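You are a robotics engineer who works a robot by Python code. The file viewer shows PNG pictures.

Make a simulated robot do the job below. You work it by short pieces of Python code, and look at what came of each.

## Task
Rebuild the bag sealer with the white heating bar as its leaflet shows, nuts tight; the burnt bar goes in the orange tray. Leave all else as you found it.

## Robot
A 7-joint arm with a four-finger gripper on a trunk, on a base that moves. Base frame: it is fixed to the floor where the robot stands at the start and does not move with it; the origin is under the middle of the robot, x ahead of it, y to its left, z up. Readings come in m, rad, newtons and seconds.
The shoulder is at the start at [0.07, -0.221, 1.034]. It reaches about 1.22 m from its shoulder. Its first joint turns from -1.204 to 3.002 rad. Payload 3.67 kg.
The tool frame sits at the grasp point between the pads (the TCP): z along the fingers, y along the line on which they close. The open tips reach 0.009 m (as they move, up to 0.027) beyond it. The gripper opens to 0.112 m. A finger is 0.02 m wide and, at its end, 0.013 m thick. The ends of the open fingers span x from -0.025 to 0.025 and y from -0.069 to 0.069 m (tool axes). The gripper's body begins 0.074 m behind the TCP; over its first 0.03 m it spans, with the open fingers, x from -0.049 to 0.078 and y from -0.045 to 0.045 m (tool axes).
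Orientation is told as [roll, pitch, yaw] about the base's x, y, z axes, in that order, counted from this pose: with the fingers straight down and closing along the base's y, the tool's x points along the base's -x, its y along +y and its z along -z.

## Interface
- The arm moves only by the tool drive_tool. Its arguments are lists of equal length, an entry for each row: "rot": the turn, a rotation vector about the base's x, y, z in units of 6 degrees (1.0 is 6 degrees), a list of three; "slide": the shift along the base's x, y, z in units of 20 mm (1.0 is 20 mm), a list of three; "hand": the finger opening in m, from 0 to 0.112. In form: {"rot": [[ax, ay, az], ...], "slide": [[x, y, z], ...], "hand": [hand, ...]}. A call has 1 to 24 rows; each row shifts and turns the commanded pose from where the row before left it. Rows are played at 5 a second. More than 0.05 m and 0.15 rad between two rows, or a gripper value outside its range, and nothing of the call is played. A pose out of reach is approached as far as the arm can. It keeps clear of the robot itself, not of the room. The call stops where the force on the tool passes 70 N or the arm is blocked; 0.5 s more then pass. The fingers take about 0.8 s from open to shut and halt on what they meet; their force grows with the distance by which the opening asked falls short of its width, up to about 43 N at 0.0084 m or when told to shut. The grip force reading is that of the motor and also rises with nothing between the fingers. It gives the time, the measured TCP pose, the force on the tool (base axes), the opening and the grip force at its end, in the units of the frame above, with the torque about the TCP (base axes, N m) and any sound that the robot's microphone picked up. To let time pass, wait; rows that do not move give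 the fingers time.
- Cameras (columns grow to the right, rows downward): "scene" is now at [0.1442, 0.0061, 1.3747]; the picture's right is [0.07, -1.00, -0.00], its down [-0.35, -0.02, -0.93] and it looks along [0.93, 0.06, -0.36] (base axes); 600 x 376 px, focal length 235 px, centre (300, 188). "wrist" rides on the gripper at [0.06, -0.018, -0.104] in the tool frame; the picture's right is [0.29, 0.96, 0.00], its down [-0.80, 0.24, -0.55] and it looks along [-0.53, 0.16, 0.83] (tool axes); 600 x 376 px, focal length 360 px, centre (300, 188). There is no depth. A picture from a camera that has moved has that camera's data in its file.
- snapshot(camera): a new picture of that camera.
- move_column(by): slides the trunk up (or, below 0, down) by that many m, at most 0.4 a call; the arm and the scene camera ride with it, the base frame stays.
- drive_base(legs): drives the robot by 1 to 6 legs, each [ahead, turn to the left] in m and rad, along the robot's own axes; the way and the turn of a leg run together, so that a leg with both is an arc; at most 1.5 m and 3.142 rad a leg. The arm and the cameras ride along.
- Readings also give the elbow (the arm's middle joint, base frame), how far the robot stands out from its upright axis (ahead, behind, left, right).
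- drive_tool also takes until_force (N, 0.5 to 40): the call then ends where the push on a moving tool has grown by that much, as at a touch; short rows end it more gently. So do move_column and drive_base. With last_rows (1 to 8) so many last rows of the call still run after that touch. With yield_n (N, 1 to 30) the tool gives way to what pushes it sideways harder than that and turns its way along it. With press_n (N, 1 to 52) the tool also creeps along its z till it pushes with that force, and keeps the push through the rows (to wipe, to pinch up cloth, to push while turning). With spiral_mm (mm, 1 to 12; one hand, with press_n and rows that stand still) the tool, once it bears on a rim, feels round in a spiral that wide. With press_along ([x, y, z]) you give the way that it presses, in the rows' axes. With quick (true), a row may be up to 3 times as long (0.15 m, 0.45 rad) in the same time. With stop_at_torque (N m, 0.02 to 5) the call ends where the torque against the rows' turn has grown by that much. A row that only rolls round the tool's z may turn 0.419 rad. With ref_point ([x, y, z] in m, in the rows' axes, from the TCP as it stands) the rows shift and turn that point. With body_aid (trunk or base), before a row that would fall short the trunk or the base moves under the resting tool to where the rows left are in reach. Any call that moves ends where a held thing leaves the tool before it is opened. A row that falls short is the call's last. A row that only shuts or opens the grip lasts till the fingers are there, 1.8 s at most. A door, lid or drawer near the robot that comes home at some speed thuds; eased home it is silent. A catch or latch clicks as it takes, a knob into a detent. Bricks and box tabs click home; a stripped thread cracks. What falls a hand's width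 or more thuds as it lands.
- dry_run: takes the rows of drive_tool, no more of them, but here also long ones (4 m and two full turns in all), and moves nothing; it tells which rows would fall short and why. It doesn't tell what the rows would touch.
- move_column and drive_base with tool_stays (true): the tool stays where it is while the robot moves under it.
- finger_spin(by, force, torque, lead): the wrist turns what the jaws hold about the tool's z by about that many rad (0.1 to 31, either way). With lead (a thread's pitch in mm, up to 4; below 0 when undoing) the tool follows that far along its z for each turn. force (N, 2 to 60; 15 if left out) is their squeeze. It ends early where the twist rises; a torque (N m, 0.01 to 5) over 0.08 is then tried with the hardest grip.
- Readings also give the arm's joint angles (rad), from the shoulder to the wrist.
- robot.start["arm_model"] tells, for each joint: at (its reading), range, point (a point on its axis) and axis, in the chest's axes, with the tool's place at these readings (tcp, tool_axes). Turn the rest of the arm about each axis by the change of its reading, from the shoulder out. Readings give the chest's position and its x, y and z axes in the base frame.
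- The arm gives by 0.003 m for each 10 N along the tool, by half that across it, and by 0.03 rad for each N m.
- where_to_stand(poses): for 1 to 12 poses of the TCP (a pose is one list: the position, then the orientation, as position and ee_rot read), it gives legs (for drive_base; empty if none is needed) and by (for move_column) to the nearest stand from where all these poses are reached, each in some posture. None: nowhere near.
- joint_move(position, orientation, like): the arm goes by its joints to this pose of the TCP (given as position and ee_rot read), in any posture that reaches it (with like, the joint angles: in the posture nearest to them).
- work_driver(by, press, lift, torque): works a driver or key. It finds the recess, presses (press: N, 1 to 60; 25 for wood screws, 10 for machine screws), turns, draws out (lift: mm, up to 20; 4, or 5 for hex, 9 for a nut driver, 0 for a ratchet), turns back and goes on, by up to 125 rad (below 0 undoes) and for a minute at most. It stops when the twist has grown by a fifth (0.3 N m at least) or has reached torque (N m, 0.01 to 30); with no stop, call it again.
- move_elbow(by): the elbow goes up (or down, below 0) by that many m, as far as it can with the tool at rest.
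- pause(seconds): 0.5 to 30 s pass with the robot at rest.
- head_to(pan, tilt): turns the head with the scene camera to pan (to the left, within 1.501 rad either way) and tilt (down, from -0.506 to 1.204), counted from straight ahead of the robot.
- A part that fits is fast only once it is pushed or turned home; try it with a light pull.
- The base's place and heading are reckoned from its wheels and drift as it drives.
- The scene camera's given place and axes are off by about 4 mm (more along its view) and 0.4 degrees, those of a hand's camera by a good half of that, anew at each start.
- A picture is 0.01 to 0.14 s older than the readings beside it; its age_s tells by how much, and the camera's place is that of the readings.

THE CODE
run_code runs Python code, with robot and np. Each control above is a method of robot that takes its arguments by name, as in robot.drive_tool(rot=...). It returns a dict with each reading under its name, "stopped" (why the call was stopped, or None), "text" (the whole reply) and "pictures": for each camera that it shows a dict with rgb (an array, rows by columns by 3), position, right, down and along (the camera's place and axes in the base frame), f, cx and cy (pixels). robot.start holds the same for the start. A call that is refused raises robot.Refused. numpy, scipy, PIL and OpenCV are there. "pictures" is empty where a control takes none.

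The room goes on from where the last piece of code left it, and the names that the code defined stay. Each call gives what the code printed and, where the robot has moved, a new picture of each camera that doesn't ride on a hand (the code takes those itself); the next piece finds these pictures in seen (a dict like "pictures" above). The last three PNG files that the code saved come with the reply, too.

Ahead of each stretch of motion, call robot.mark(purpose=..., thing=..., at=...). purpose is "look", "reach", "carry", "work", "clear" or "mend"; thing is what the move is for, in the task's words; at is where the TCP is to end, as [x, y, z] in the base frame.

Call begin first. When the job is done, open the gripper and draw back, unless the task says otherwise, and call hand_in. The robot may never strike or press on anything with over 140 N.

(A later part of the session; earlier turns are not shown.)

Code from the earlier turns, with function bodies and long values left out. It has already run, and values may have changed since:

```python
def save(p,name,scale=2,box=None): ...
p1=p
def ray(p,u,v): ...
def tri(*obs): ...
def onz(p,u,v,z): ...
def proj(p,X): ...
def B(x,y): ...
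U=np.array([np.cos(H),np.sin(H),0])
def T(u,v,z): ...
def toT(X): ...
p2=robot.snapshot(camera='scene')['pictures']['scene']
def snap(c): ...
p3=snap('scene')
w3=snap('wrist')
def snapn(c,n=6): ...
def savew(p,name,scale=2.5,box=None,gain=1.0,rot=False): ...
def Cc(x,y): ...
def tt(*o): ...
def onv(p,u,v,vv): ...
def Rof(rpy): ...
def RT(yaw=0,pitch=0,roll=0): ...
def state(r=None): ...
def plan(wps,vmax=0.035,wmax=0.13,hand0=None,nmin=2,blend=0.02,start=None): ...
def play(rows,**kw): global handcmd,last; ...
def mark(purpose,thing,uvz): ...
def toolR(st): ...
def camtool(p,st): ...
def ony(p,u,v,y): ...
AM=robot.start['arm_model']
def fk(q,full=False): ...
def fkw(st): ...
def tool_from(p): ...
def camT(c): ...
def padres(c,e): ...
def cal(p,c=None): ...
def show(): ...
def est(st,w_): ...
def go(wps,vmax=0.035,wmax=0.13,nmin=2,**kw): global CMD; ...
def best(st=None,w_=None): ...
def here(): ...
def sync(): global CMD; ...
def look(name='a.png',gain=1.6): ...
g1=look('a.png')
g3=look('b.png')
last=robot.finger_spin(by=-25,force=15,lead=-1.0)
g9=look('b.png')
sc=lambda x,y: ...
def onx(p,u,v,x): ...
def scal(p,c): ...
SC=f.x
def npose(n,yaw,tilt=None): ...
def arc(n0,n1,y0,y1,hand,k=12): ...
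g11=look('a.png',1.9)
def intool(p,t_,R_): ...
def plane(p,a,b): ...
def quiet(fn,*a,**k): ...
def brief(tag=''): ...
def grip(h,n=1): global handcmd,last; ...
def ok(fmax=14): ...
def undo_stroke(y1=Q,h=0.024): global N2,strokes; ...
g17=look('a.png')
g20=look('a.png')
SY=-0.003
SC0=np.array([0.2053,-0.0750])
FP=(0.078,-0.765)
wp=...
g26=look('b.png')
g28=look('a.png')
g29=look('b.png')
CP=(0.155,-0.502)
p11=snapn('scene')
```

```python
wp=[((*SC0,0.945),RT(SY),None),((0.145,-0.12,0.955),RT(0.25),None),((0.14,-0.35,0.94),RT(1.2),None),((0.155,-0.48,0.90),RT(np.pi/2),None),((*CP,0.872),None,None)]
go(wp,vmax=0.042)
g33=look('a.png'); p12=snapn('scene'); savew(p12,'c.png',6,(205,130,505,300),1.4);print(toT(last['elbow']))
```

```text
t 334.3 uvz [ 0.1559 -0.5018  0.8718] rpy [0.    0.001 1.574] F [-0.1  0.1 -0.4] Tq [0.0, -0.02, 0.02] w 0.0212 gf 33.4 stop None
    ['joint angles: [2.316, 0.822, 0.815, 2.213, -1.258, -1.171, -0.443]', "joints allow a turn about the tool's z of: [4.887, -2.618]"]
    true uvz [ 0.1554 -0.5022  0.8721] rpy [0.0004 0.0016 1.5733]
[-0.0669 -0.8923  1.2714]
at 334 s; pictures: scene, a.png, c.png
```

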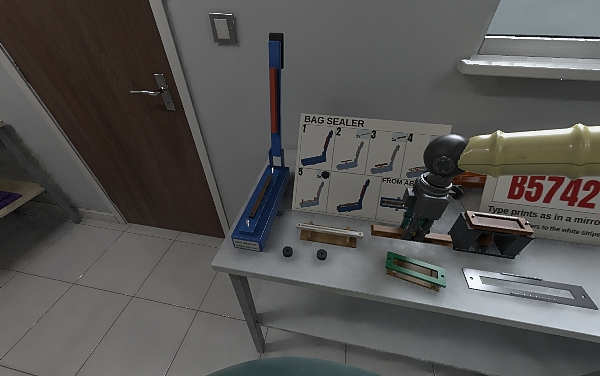

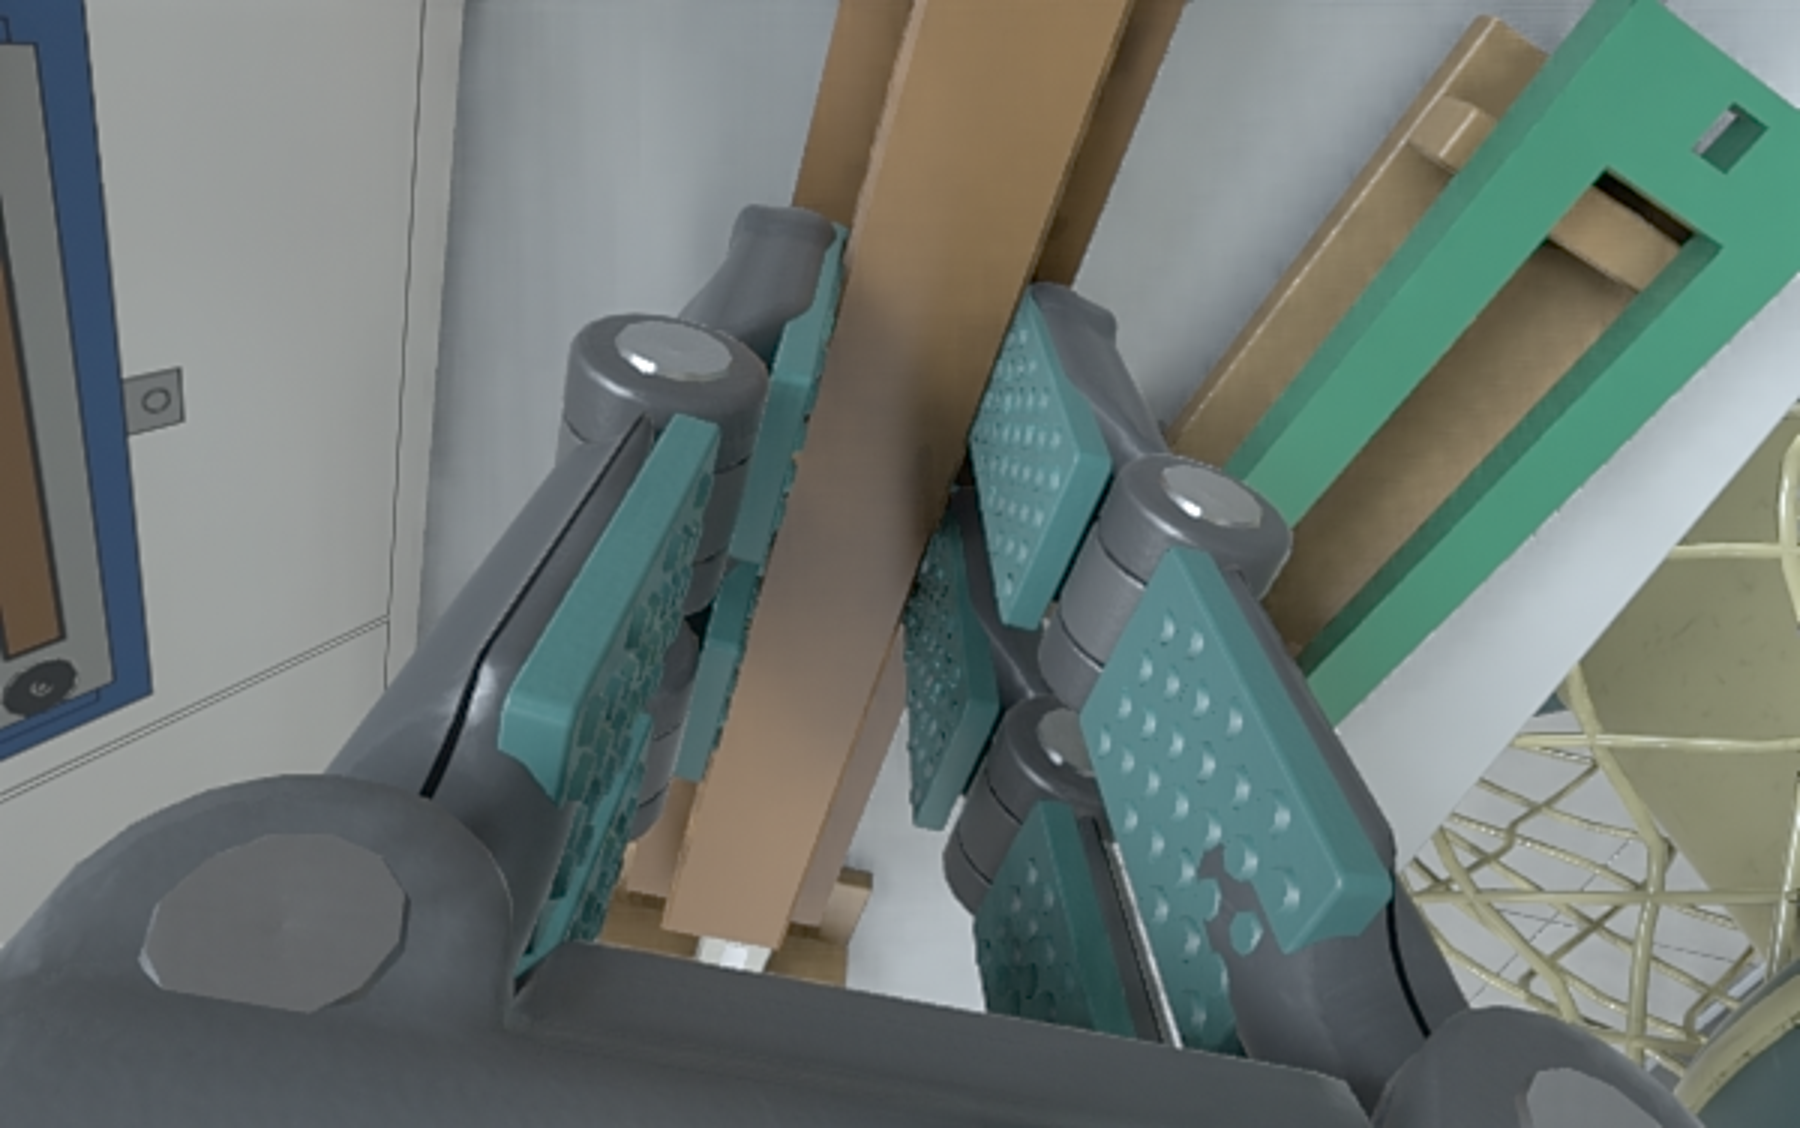

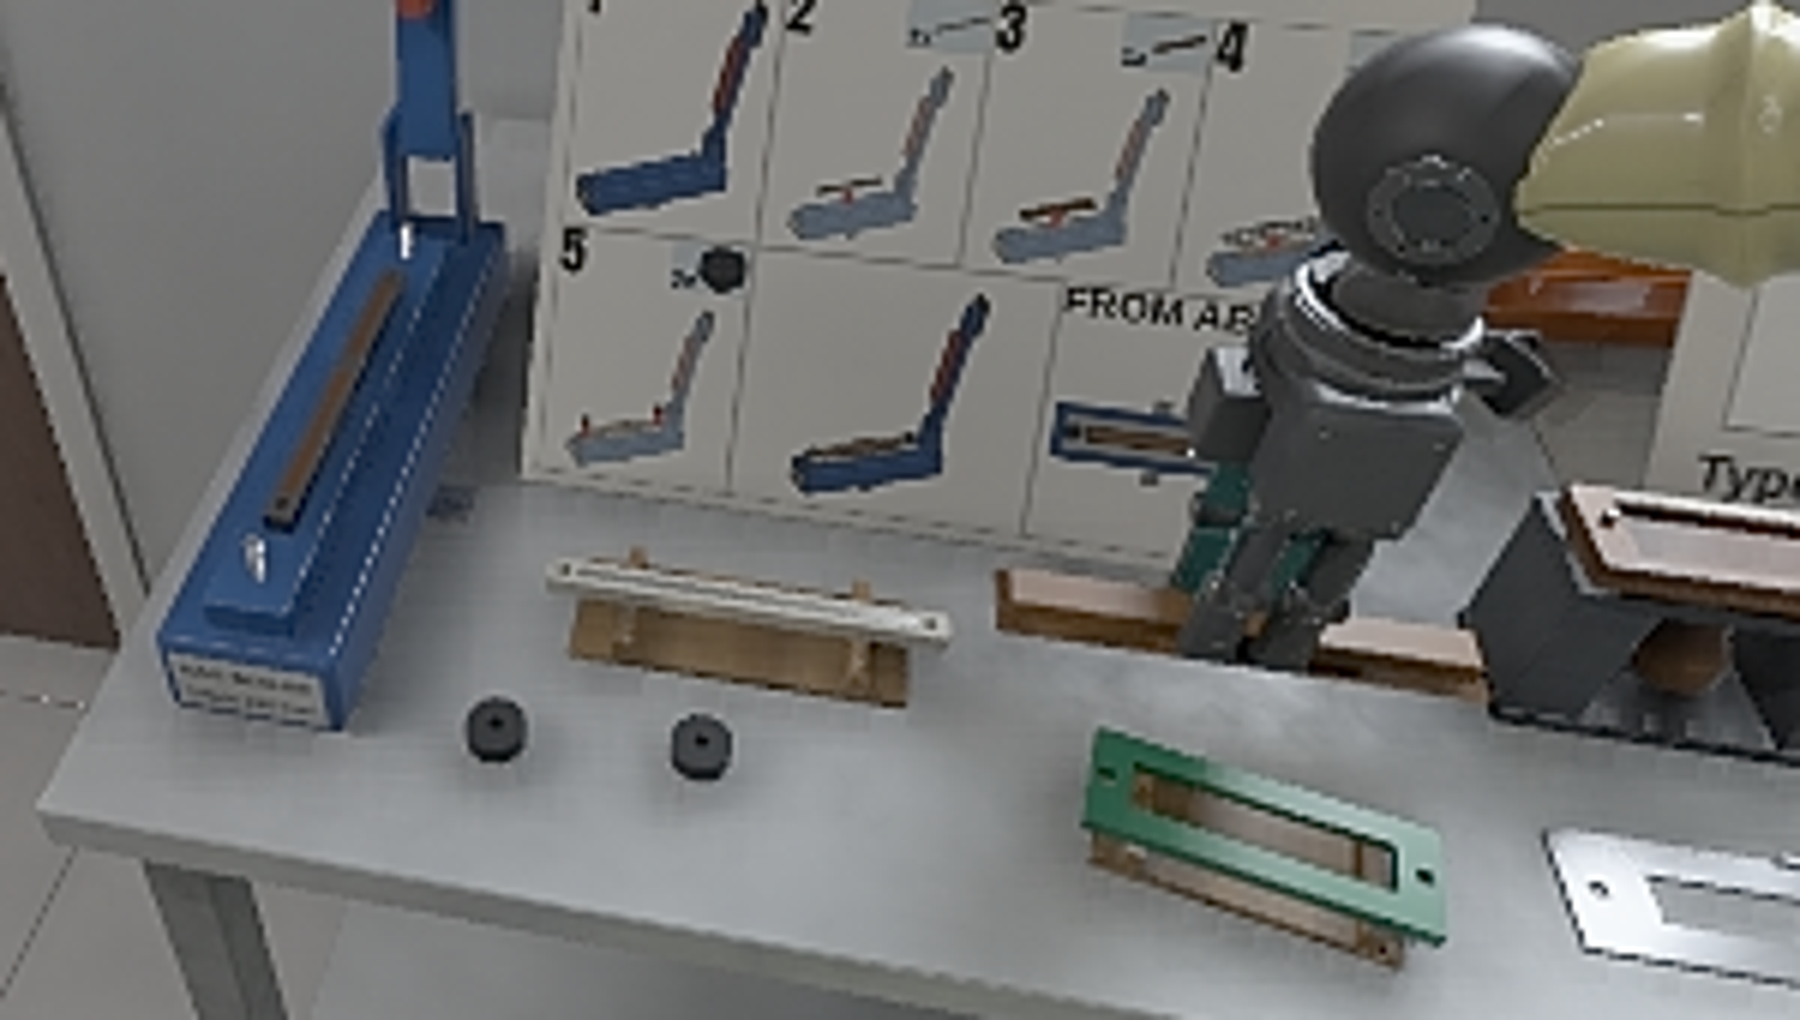

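```python
go([((*CP,0.84),None,None)],vmax=0.012)
go([((*CP,0.825),None,None)],vmax=0.002,until_force=3)
g34=look(None)
mark('clear','brown cover',(*CP,0.88))
grip(0.036)
g35=look(None)
go([((*CP,0.875),RT(np.pi/2),0.042)])
mark('reach','burnt bar',(*SC0,0.899))
go([((0.15,-0.45,0.915),RT(np.pi/2),0.05),((0.147,-0.36,0.935),RT(1.5),0.06)])
g36=look('a.png')
go([((0.125,-0.2,0.955),RT(0.6),0.06),((0.13,-0.09,0.955),RT(0.1),0.06)])
g37=look('b.png')
go([((*SC0,0.922),RT(SY),0.04)])
g38=look('c.png')
```

```text
t 335.8 uvz [ 0.1551 -0.5029  0.84  ] rpy [0.    0.    1.574] F [-0.7  0.2  0.2] Tq [0.05, 0.03, 0.04] w 0.0212 gf 33.6 stop None
    ['joint angles: [2.274, 0.815, 0.792, 2.22, -1.312, -1.131, -0.419]', "joints allow a turn about the tool's z of: [4.887, -2.618]"]
    true uvz [ 0.1548 -0.5026  0.8406] rpy [0.0003 0.0011 1.5726]
t 338.0 uvz [ 0.1541 -0.5024  0.8307] rpy [0.    0.003 1.574] F [-0.3 -0.7  1.2] Tq [-0.11, 0.0, -0.01] w 0.0212 gf 34.1 stop stopped in row 9: the force on the tool changed by as much as was asked; the commanded pose now lies on the row's line, as far along as the tool got
    ['joint angles: [2.264, 0.808, 0.78, 2.22, -1.328, -1.114, -0.412]', "joints allow a turn about the tool's z of: [5.061, -2.618]", "stopped in row 9: the force on the tool changed by as much as was asked; the commanded pose now lies on the row's line, as far along as the tool got"]
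    true uvz [ 0.1548 -0.5024  0.8308] rpy [-0.0005  0.0035  1.5731]
t 339.7 uvz [ 0.1542 -0.502   0.8743] rpy [0.    0.001 1.574] F [-0.   0.8 -0.8] Tq [-0.03, -0.03, -0.01] w 0.0425 gf 0.1 stop None
    ['joint angles: [2.321, 0.822, 0.815, 2.215, -1.253, -1.173, -0.443]', "joints allow a turn about the tool's z of: [4.887, -2.618]"]
    true uvz [ 0.1544 -0.5021  0.8747] rpy [0.0006 0.0016 1.5735]
t 341.6 uvz [ 0.1476 -0.3585  0.9343] rpy [ 0.001 -0.004  1.503] F [ 0.5  0.6 -0.4] Tq [-0.02, 0.0, 0.0] w 0.0602 gf 0.1 stop None
    ['joint angles: [2.335, 0.555, 0.97, 2.147, -1.072, -1.147, -0.225]', "joints allow a turn about the tool's z of: [4.363, -2.967]"]
    true uvz [ 0.1471 -0.359   0.9348] rpy [ 0.0014 -0.0033  1.5024]
t 344.7 uvz [ 0.1293 -0.0898  0.9549] rpy [-0.002  0.     0.102] F [0.7 0.1 1.1] Tq [0.02, 0.01, 0.0] w 0.0602 gf 0.1 stop None
    ['joint angles: [2.47, -0.047, 0.969, 1.833, -0.644, -0.963, 1.161]', "joints allow a turn about the tool's z of: [1.396, -4.538]"]
    true uvz [ 0.1289 -0.0889  0.9559] rpy [-0.0025  0.0004  0.1015]
t 346.3 uvz [ 0.2041 -0.0728  0.9211] rpy [-0.002 -0.005 -0.001] F [-0.4  0.2  0.8] Tq [0.0, -0.01, 0.0] w 0.0391 gf 0.1 stop None
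    ['joint angles: [2.375, -0.11, 0.89, 1.669, -0.644, -0.969, 1.164]', "joints allow a turn about the tool's z of: [1.047, -4.538]"]
    true uvz [ 0.2039 -0.0734  0.9214] rpy [-0.0022 -0.0055 -0.0006]
at 346 s; pictures: scene, a.png, b.png, c.png
```

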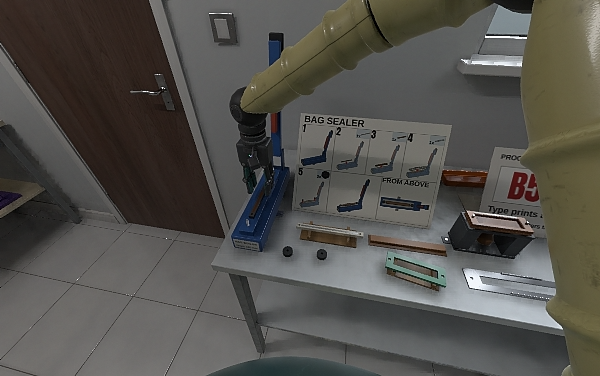

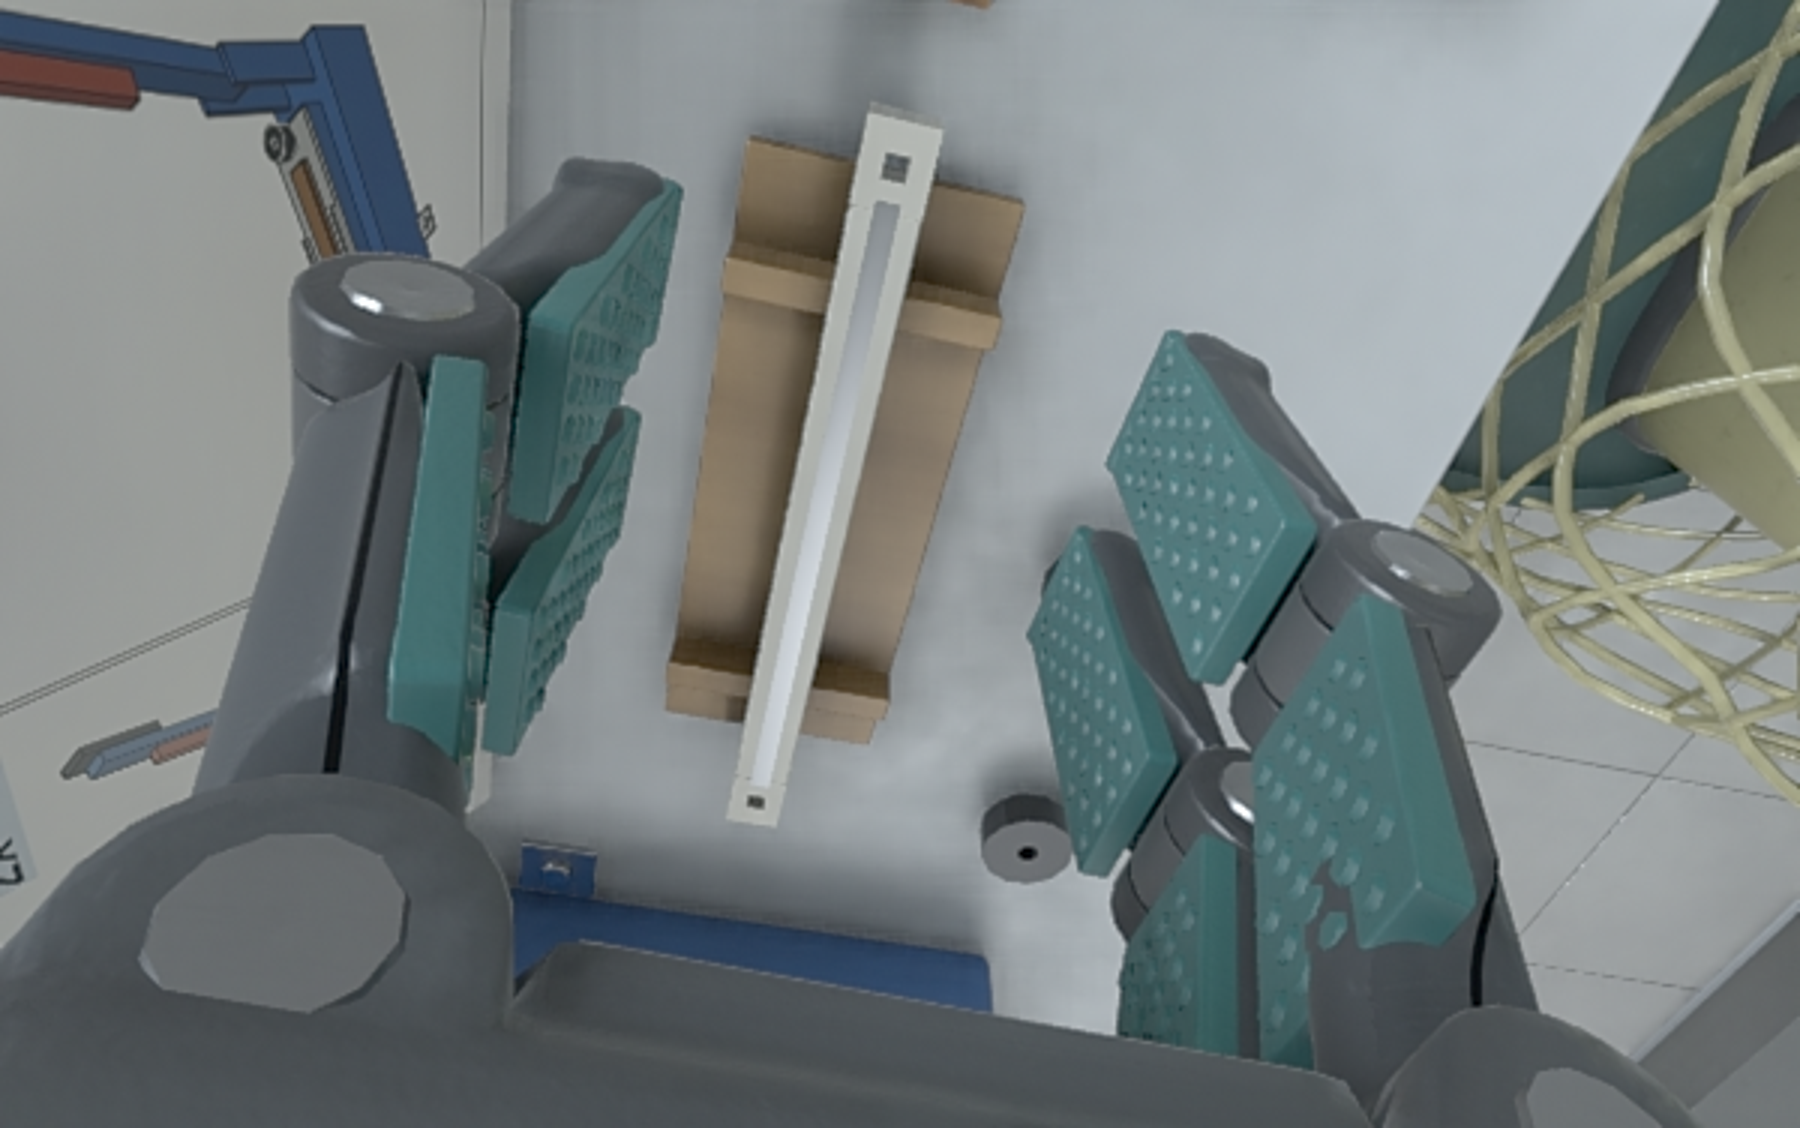

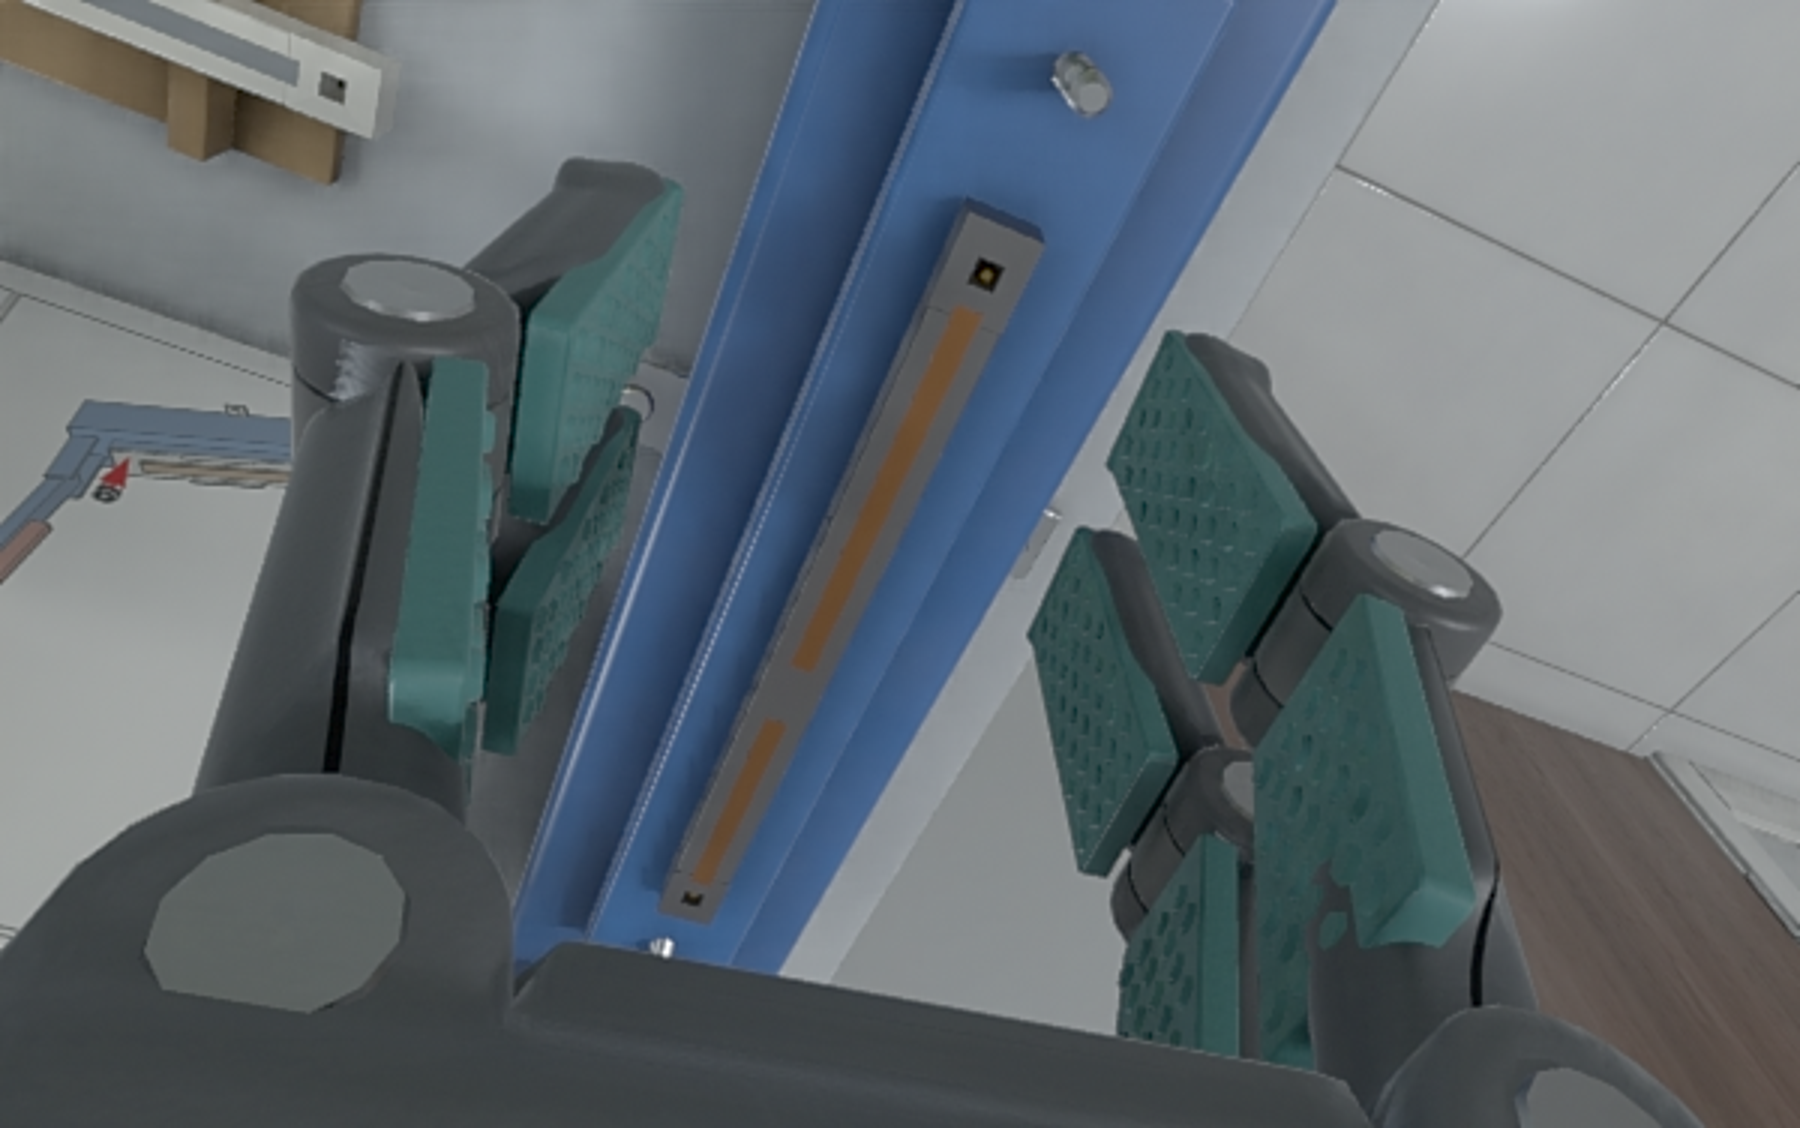

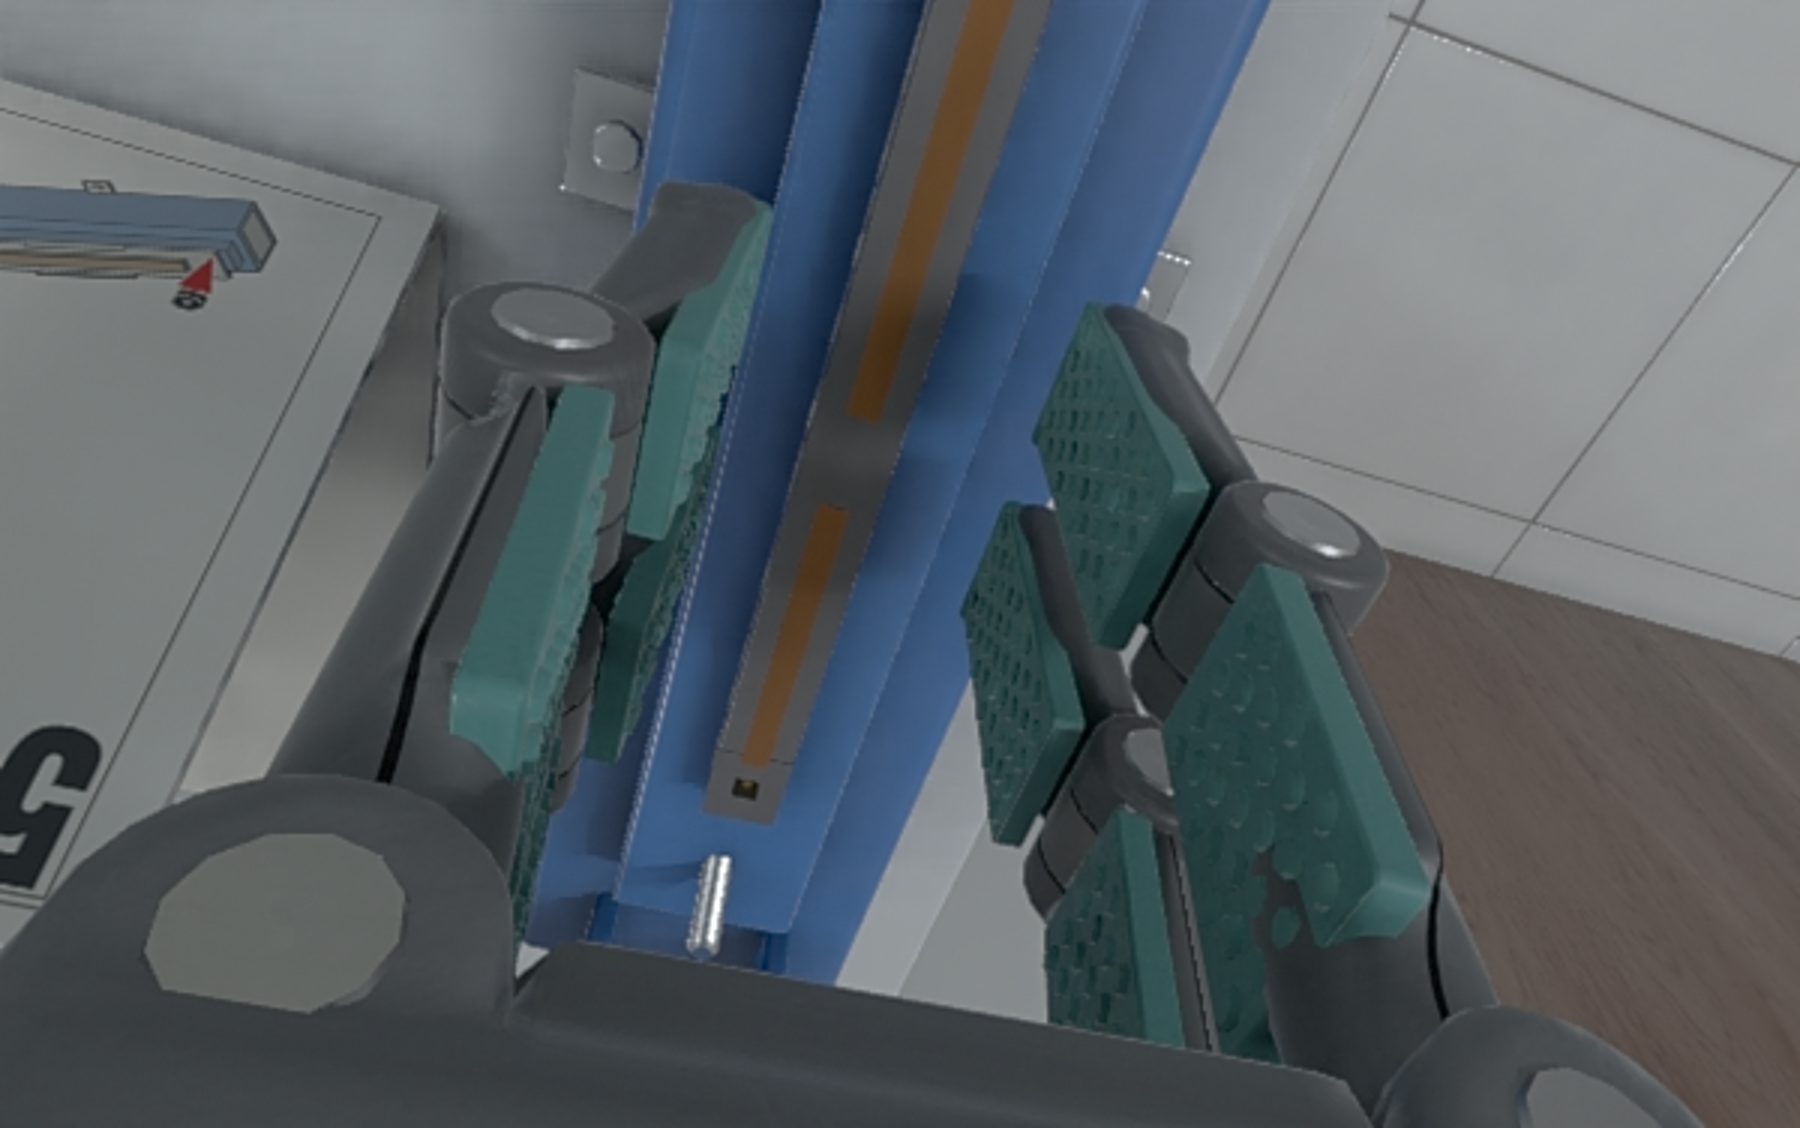

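```python
p13=snapn('scene')
savew(p3,'a.png',12,(60,170,170,260),1.4)
savew(p13,'b.png',9,(420,40,600,200),1.4)
savew(p2,'c.png',9,(0,85,180,215),1.4)
print('burnt holes',tt((g37,692/3,899/3),(g38,745/3,789/3)),toT(onz(g37,986/3,274/3,.879)),toT(onz(g38,745/3,789/3,.879)))
print('white',tt((g36,756/3,801/3),(g37,332/3,87/3),(g1,148/3,408/3),(g3,1722/3,50/3)),tt((g36,896/3,167/3),(g17,157/3,777/3)),toT(onz(g36,756/3,801/3,.826)),toT(onz(g36,896/3,167/3,.826)))
```

```text
burnt holes (array([ 0.2876, -0.0753,  0.8822]), array([0.0002, 0.0002])) [ 0.118  -0.0745  0.879 ] [ 0.2908 -0.0748  0.879 ]
white (array([ 0.1483, -0.2002,  0.8263]), array([0.0003, 0.0002, 0.0004, 0.0004])) (array([ 0.1477, -0.3736,  0.8271]), array([0.0003, 0.0003])) [ 0.1483 -0.1995  0.826 ] [ 0.1478 -0.3731  0.826 ]
at 346 s; pictures: a.png, b.png, c.png
```

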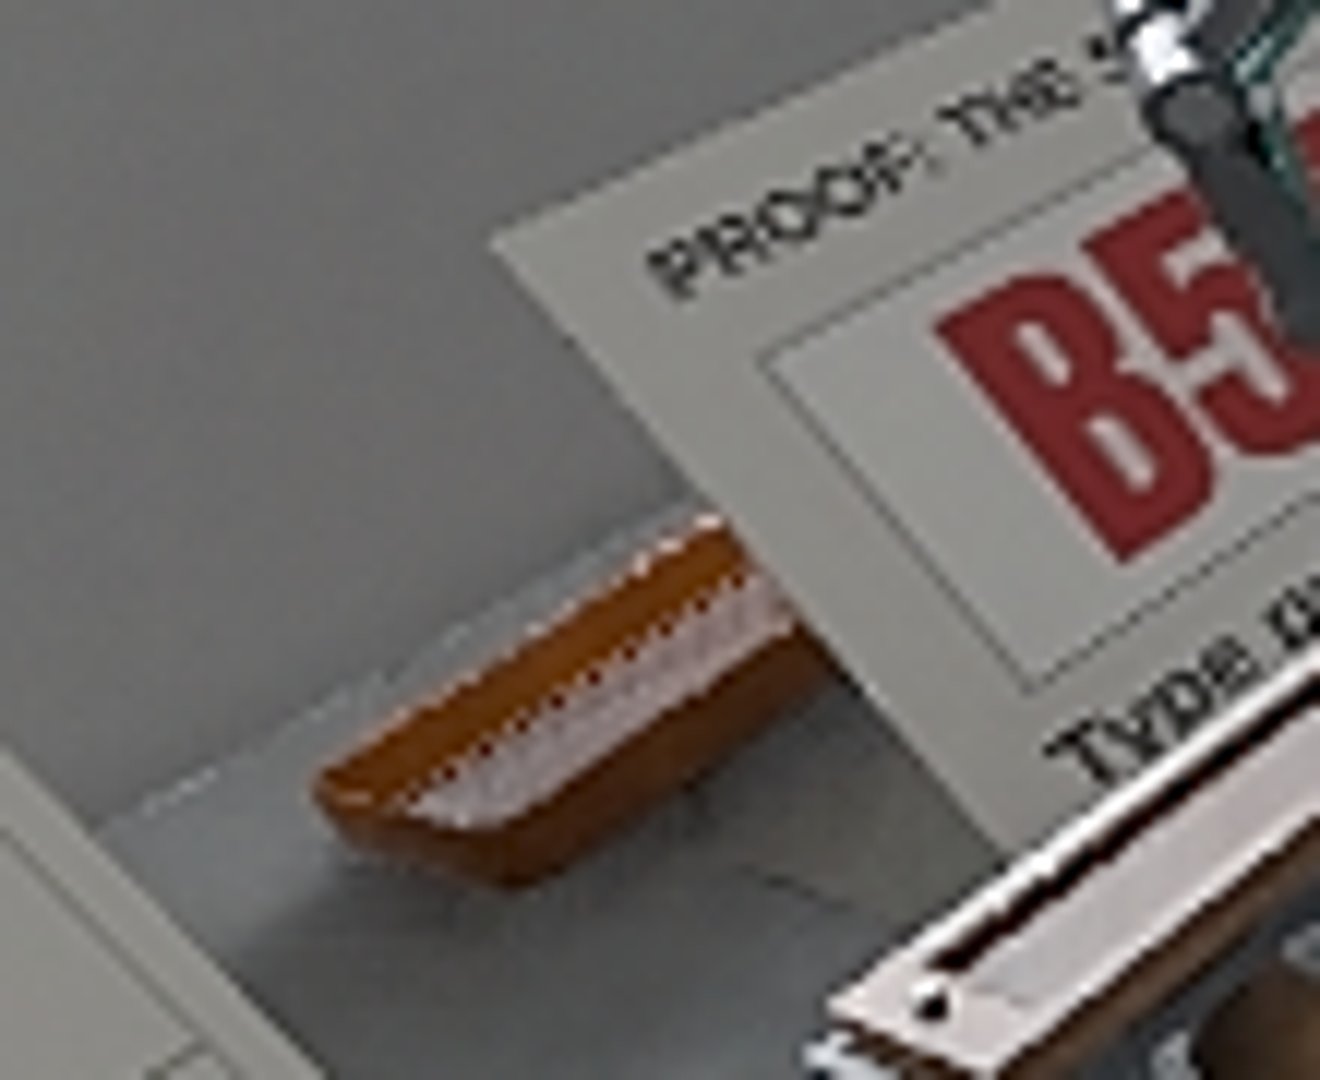

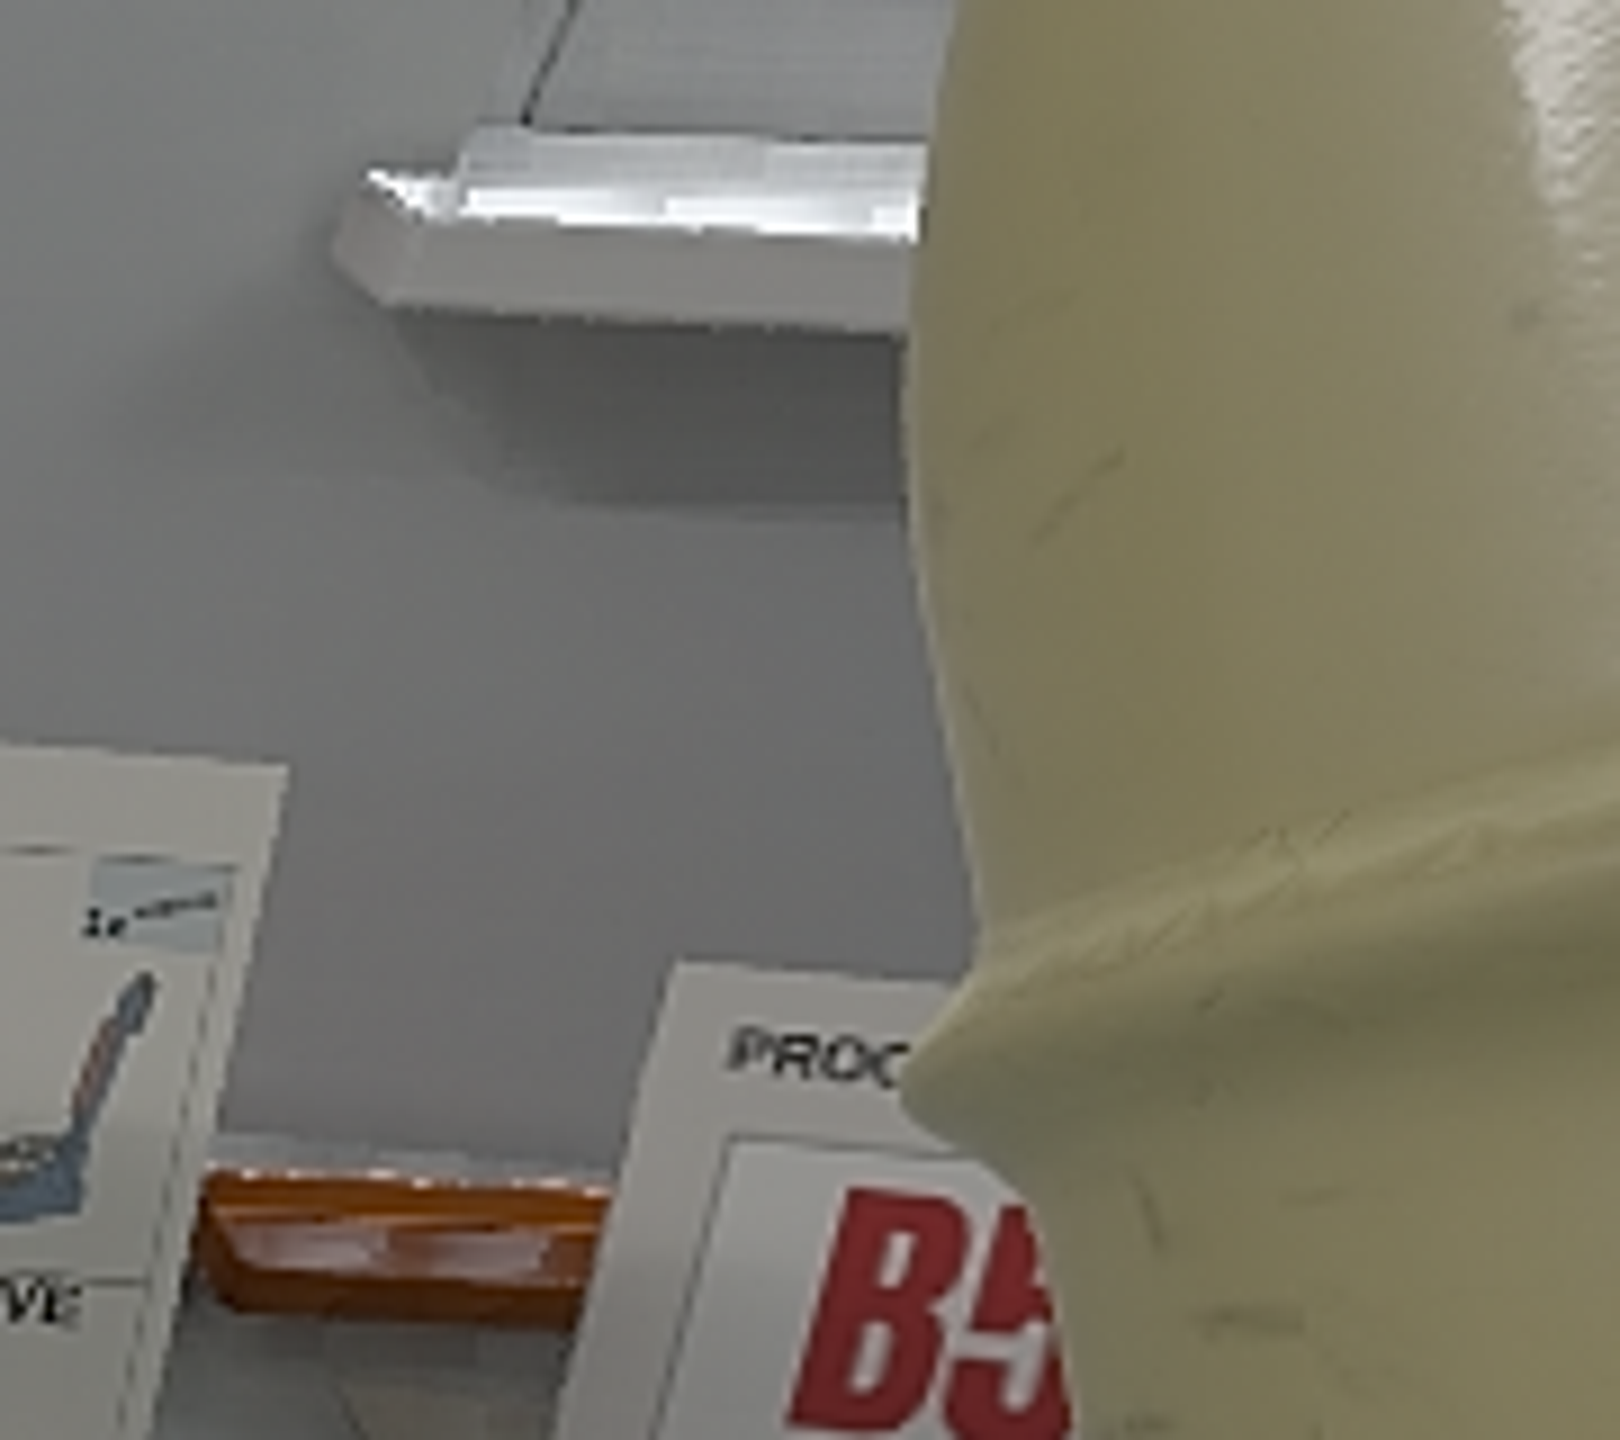

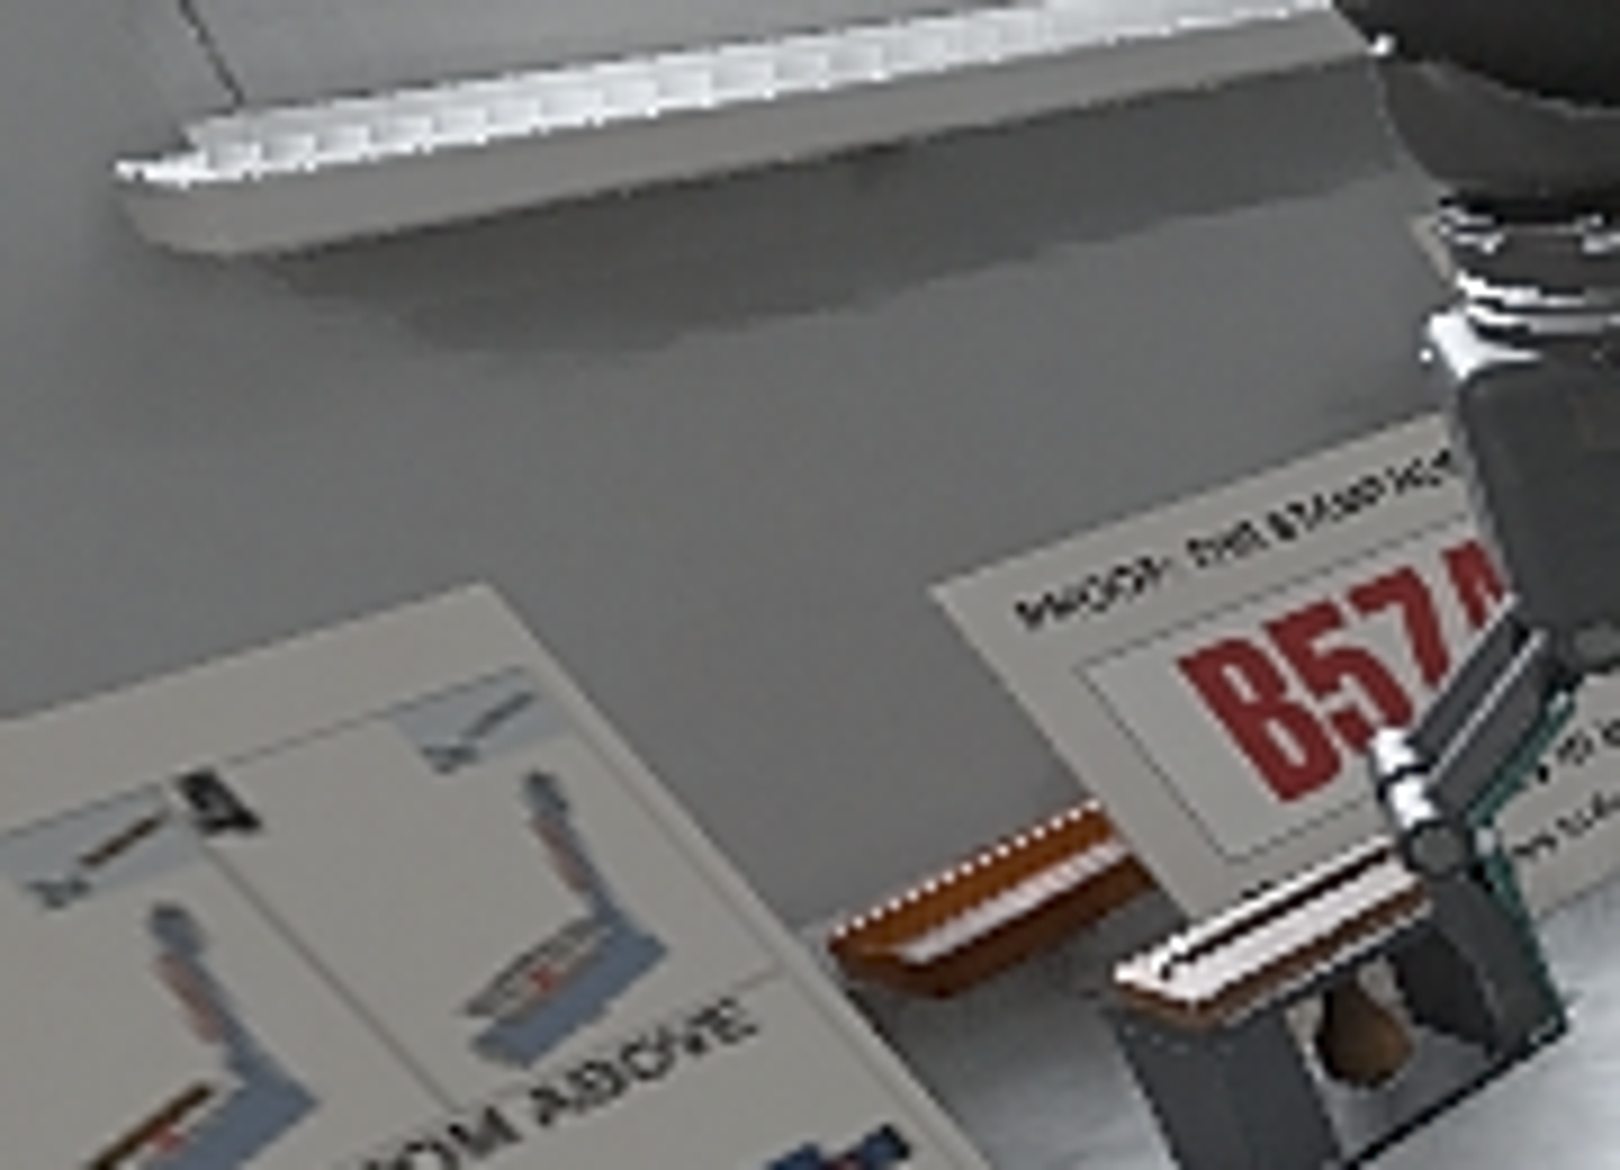

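```python
A=lambda x,y:(60+x/12,170+y/12); Bb=lambda x,y:(420+x/9,40+y/9); Cq=lambda x,y:(x/9,85+y/9)
s13=scal(p13,SC); c3=cal(w3)
print('tray front-left bottom',toT(onz(p3,*A(512,892),.8)),toT(onz(s13,*Bb(235,1312),.8)),toT(onz(c3,1222/3,849/3,.8)))
print('tray front bottom',toT(onz(p3,*A(838,675),.8)),toT(onz(s13,*Bb(570,1327),.8)),toT(onz(p1,*B(1180,637),.8)))
for z_ in(.82,.825,.83): print(z_,'rim FL',toT(onz(p3,*A(485,838),z_)),'BL',toT(onz(p3,*A(305,785),z_)),'B far',toT(onz(p3,*A(712,515),z_)),toT(onz(s13,*Bb(610,1187),z_)),toT(onz(c3,1260/3,957/3,z_)),toT(onz(p1,*B(1172,570),z_)))
print('table back',toT(onz(p3,*A(200,778),.8)))
print('proof TL',tt((p3,*A(488,240)),(s13,*Bb(675,958)),(p2,*Cq(928,587)),(p1,*B(1162,422))),'BR',toT(onz(c3,411/3,726/3,.801)))
print('leaf TR',tt((p3,83/3,597/3),(s13,*Bb(290,765)),(p2,*Cq(483,582)),(p1,*B(988,358))))
print('sill front bottom',tt((s13,*Bb(383,305)),(p2,*Cq(205,256)),(p1,*B(955,160))))
print('sill back top',tt((s13,*Bb(365,170)),(p2,*Cq(110,163)),(p1,*B(920,103))))
print(toT(np.array(last['chest position'])+np.array(last['chest axes']).T@np.array(AM['point'][1])))
```

```text
tray front-left bottom [ 0.4597 -0.6897  0.8   ] [ 0.4549 -0.6823  0.8   ] [ 0.4536 -0.6897  0.8   ]
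tray front bottom [ 0.4624 -0.785   0.8   ] [ 0.4706 -0.8113  0.8   ] [ 0.4716 -0.8165  0.8   ]
0.82 rim FL [ 0.4582 -0.6902  0.82  ] BL [ 0.5253 -0.6848  0.82  ] B far [ 0.541 -0.809  0.82 ] [ 0.5452 -0.844   0.82  ] [ 0.5244 -0.6828  0.82  ] [ 0.554  -0.8531  0.82  ]
0.825 rim FL [ 0.4507 -0.6876  0.825 ] BL [ 0.5172 -0.6823  0.825 ] B far [ 0.5327 -0.8054  0.825 ] [ 0.5372 -0.8387  0.825 ] [ 0.5171 -0.6834  0.825 ] [ 0.5435 -0.8464  0.825 ]
0.83 rim FL [ 0.4432 -0.6851  0.83  ] BL [ 0.509  -0.6798  0.83  ] B far [ 0.5245 -0.8017  0.83  ] [ 0.5293 -0.8334  0.83  ] [ 0.5098 -0.6839  0.83  ] [ 0.533  -0.8396  0.83  ]
table back [ 0.5886 -0.6853  0.8   ]
proof TL (array([ 0.3983, -0.7299,  1.0027]), array([0.0023, 0.0065, 0.0076, 0.0028])) BR [ 0.246  -1.0607  0.801 ]
leaf TR (array([ 0.3887, -0.5909,  1.0601]), array([0.0014, 0.0068, 0.0074, 0.0029]))
sill front bottom (array([ 0.5458, -0.6262,  1.1542]), array([0.0073, 0.0056, 0.0017]))
sill back top (array([ 0.7106, -0.6679,  1.1657]), array([0.0107, 0.0088, 0.0031]))
[-0.3557 -0.5245  1.0371]
at 346 s; pictures: none, as the robot has not moved
```

```python
def onu(p,u,v,uu):
    o,d=ray(p,u,v);return toT(o+d*(uu-toT(o)[0])/(d@U))
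for wu in(0.60,0.62):
    b_=onu(s13,*Bb(365,170),wu);print(b_,onv(s13,*Bb(383,305),b_[1]),onv(s13,*Bb(415,220),b_[1]))
    b_=onu(p2,*Cq(110,163),wu);print(b_,onv(p2,*Cq(205,256),b_[1]))
print('table back corner',toT(onz(g9,907/3,685/3,.8)),toT(onz(g11,1502/3,879/3,.8)))
go([((*SC0,0.8992),RT(SY),0.027)],vmax=0.012)
g39=look(None)
grip(0.006,2);state()
g40=look('a.png')
TR=(0.497,-0.80); TY=np.pi/2+0.11
mark('carry','burnt bar',(*TR,0.833))
go([((*SC0,0.9102),None,None)],vmax=0.003,until_force=10)
g41=look('b.png')
```

```text
[ 0.6   -0.618  1.18 ] [ 0.5421 -0.618   1.1517] [ 0.5446 -0.618   1.1767]
[ 0.6    -0.6397  1.1845] [ 0.5699 -0.6397  1.1524]
[ 0.62   -0.6254  1.1763] [ 0.5608 -0.6254  1.1474] [ 0.5634 -0.6254  1.1729]
[ 0.62   -0.6463  1.1817] [ 0.5894 -0.6463  1.149 ]
table back corner [0.5923 0.0016 0.8   ] [0.5909 0.0024 0.8   ]
t 347.7 uvz [ 0.2059 -0.0745  0.8983] rpy [-0.002 -0.005 -0.001] F [ 0.3 -0.7  1.1] Tq [-0.02, 0.01, -0.02] w 0.026 gf 0.0 stop None
    ['joint angles: [2.358, -0.124, 0.869, 1.677, -0.651, -0.934, 1.168]', "joints allow a turn about the tool's z of: [0.873, -4.538]"]
    true uvz [ 0.2055 -0.0743  0.8991] rpy [-0.0016 -0.0053 -0.0009]
t 348.5 uvz [ 0.205  -0.0743  0.8978] rpy [-0.002 -0.005 -0.001] F [-0.1 -0.3  0.1] Tq [0.0, 0.01, 0.02] w 0.014 gf 36.2 stop None
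    ['mean force: [0.03, -0.14, 0.43]', 'joint angles: [2.358, -0.124, 0.869, 1.676, -0.651, -0.934, 1.166]', "joints allow a turn about the tool's z of: [0.873, -4.538]"]
t 350.1 uvz [ 0.2057 -0.0737  0.9087] rpy [-0.002 -0.005 -0.001] F [-0.3  0.5 -0.1] Tq [-0.01, -0.03, -0.03] w 0.014 gf 36.0 stop None
    ['joint angles: [2.361, -0.113, 0.885, 1.674, -0.656, -0.955, 1.171]', "joints allow a turn about the tool's z of: [0.873, -4.538]"]
    true uvz [ 0.2048 -0.0736  0.9095] rpy [-0.0024 -0.0049 -0.0007]
at 350 s; pictures: scene, a.png, b.png
```

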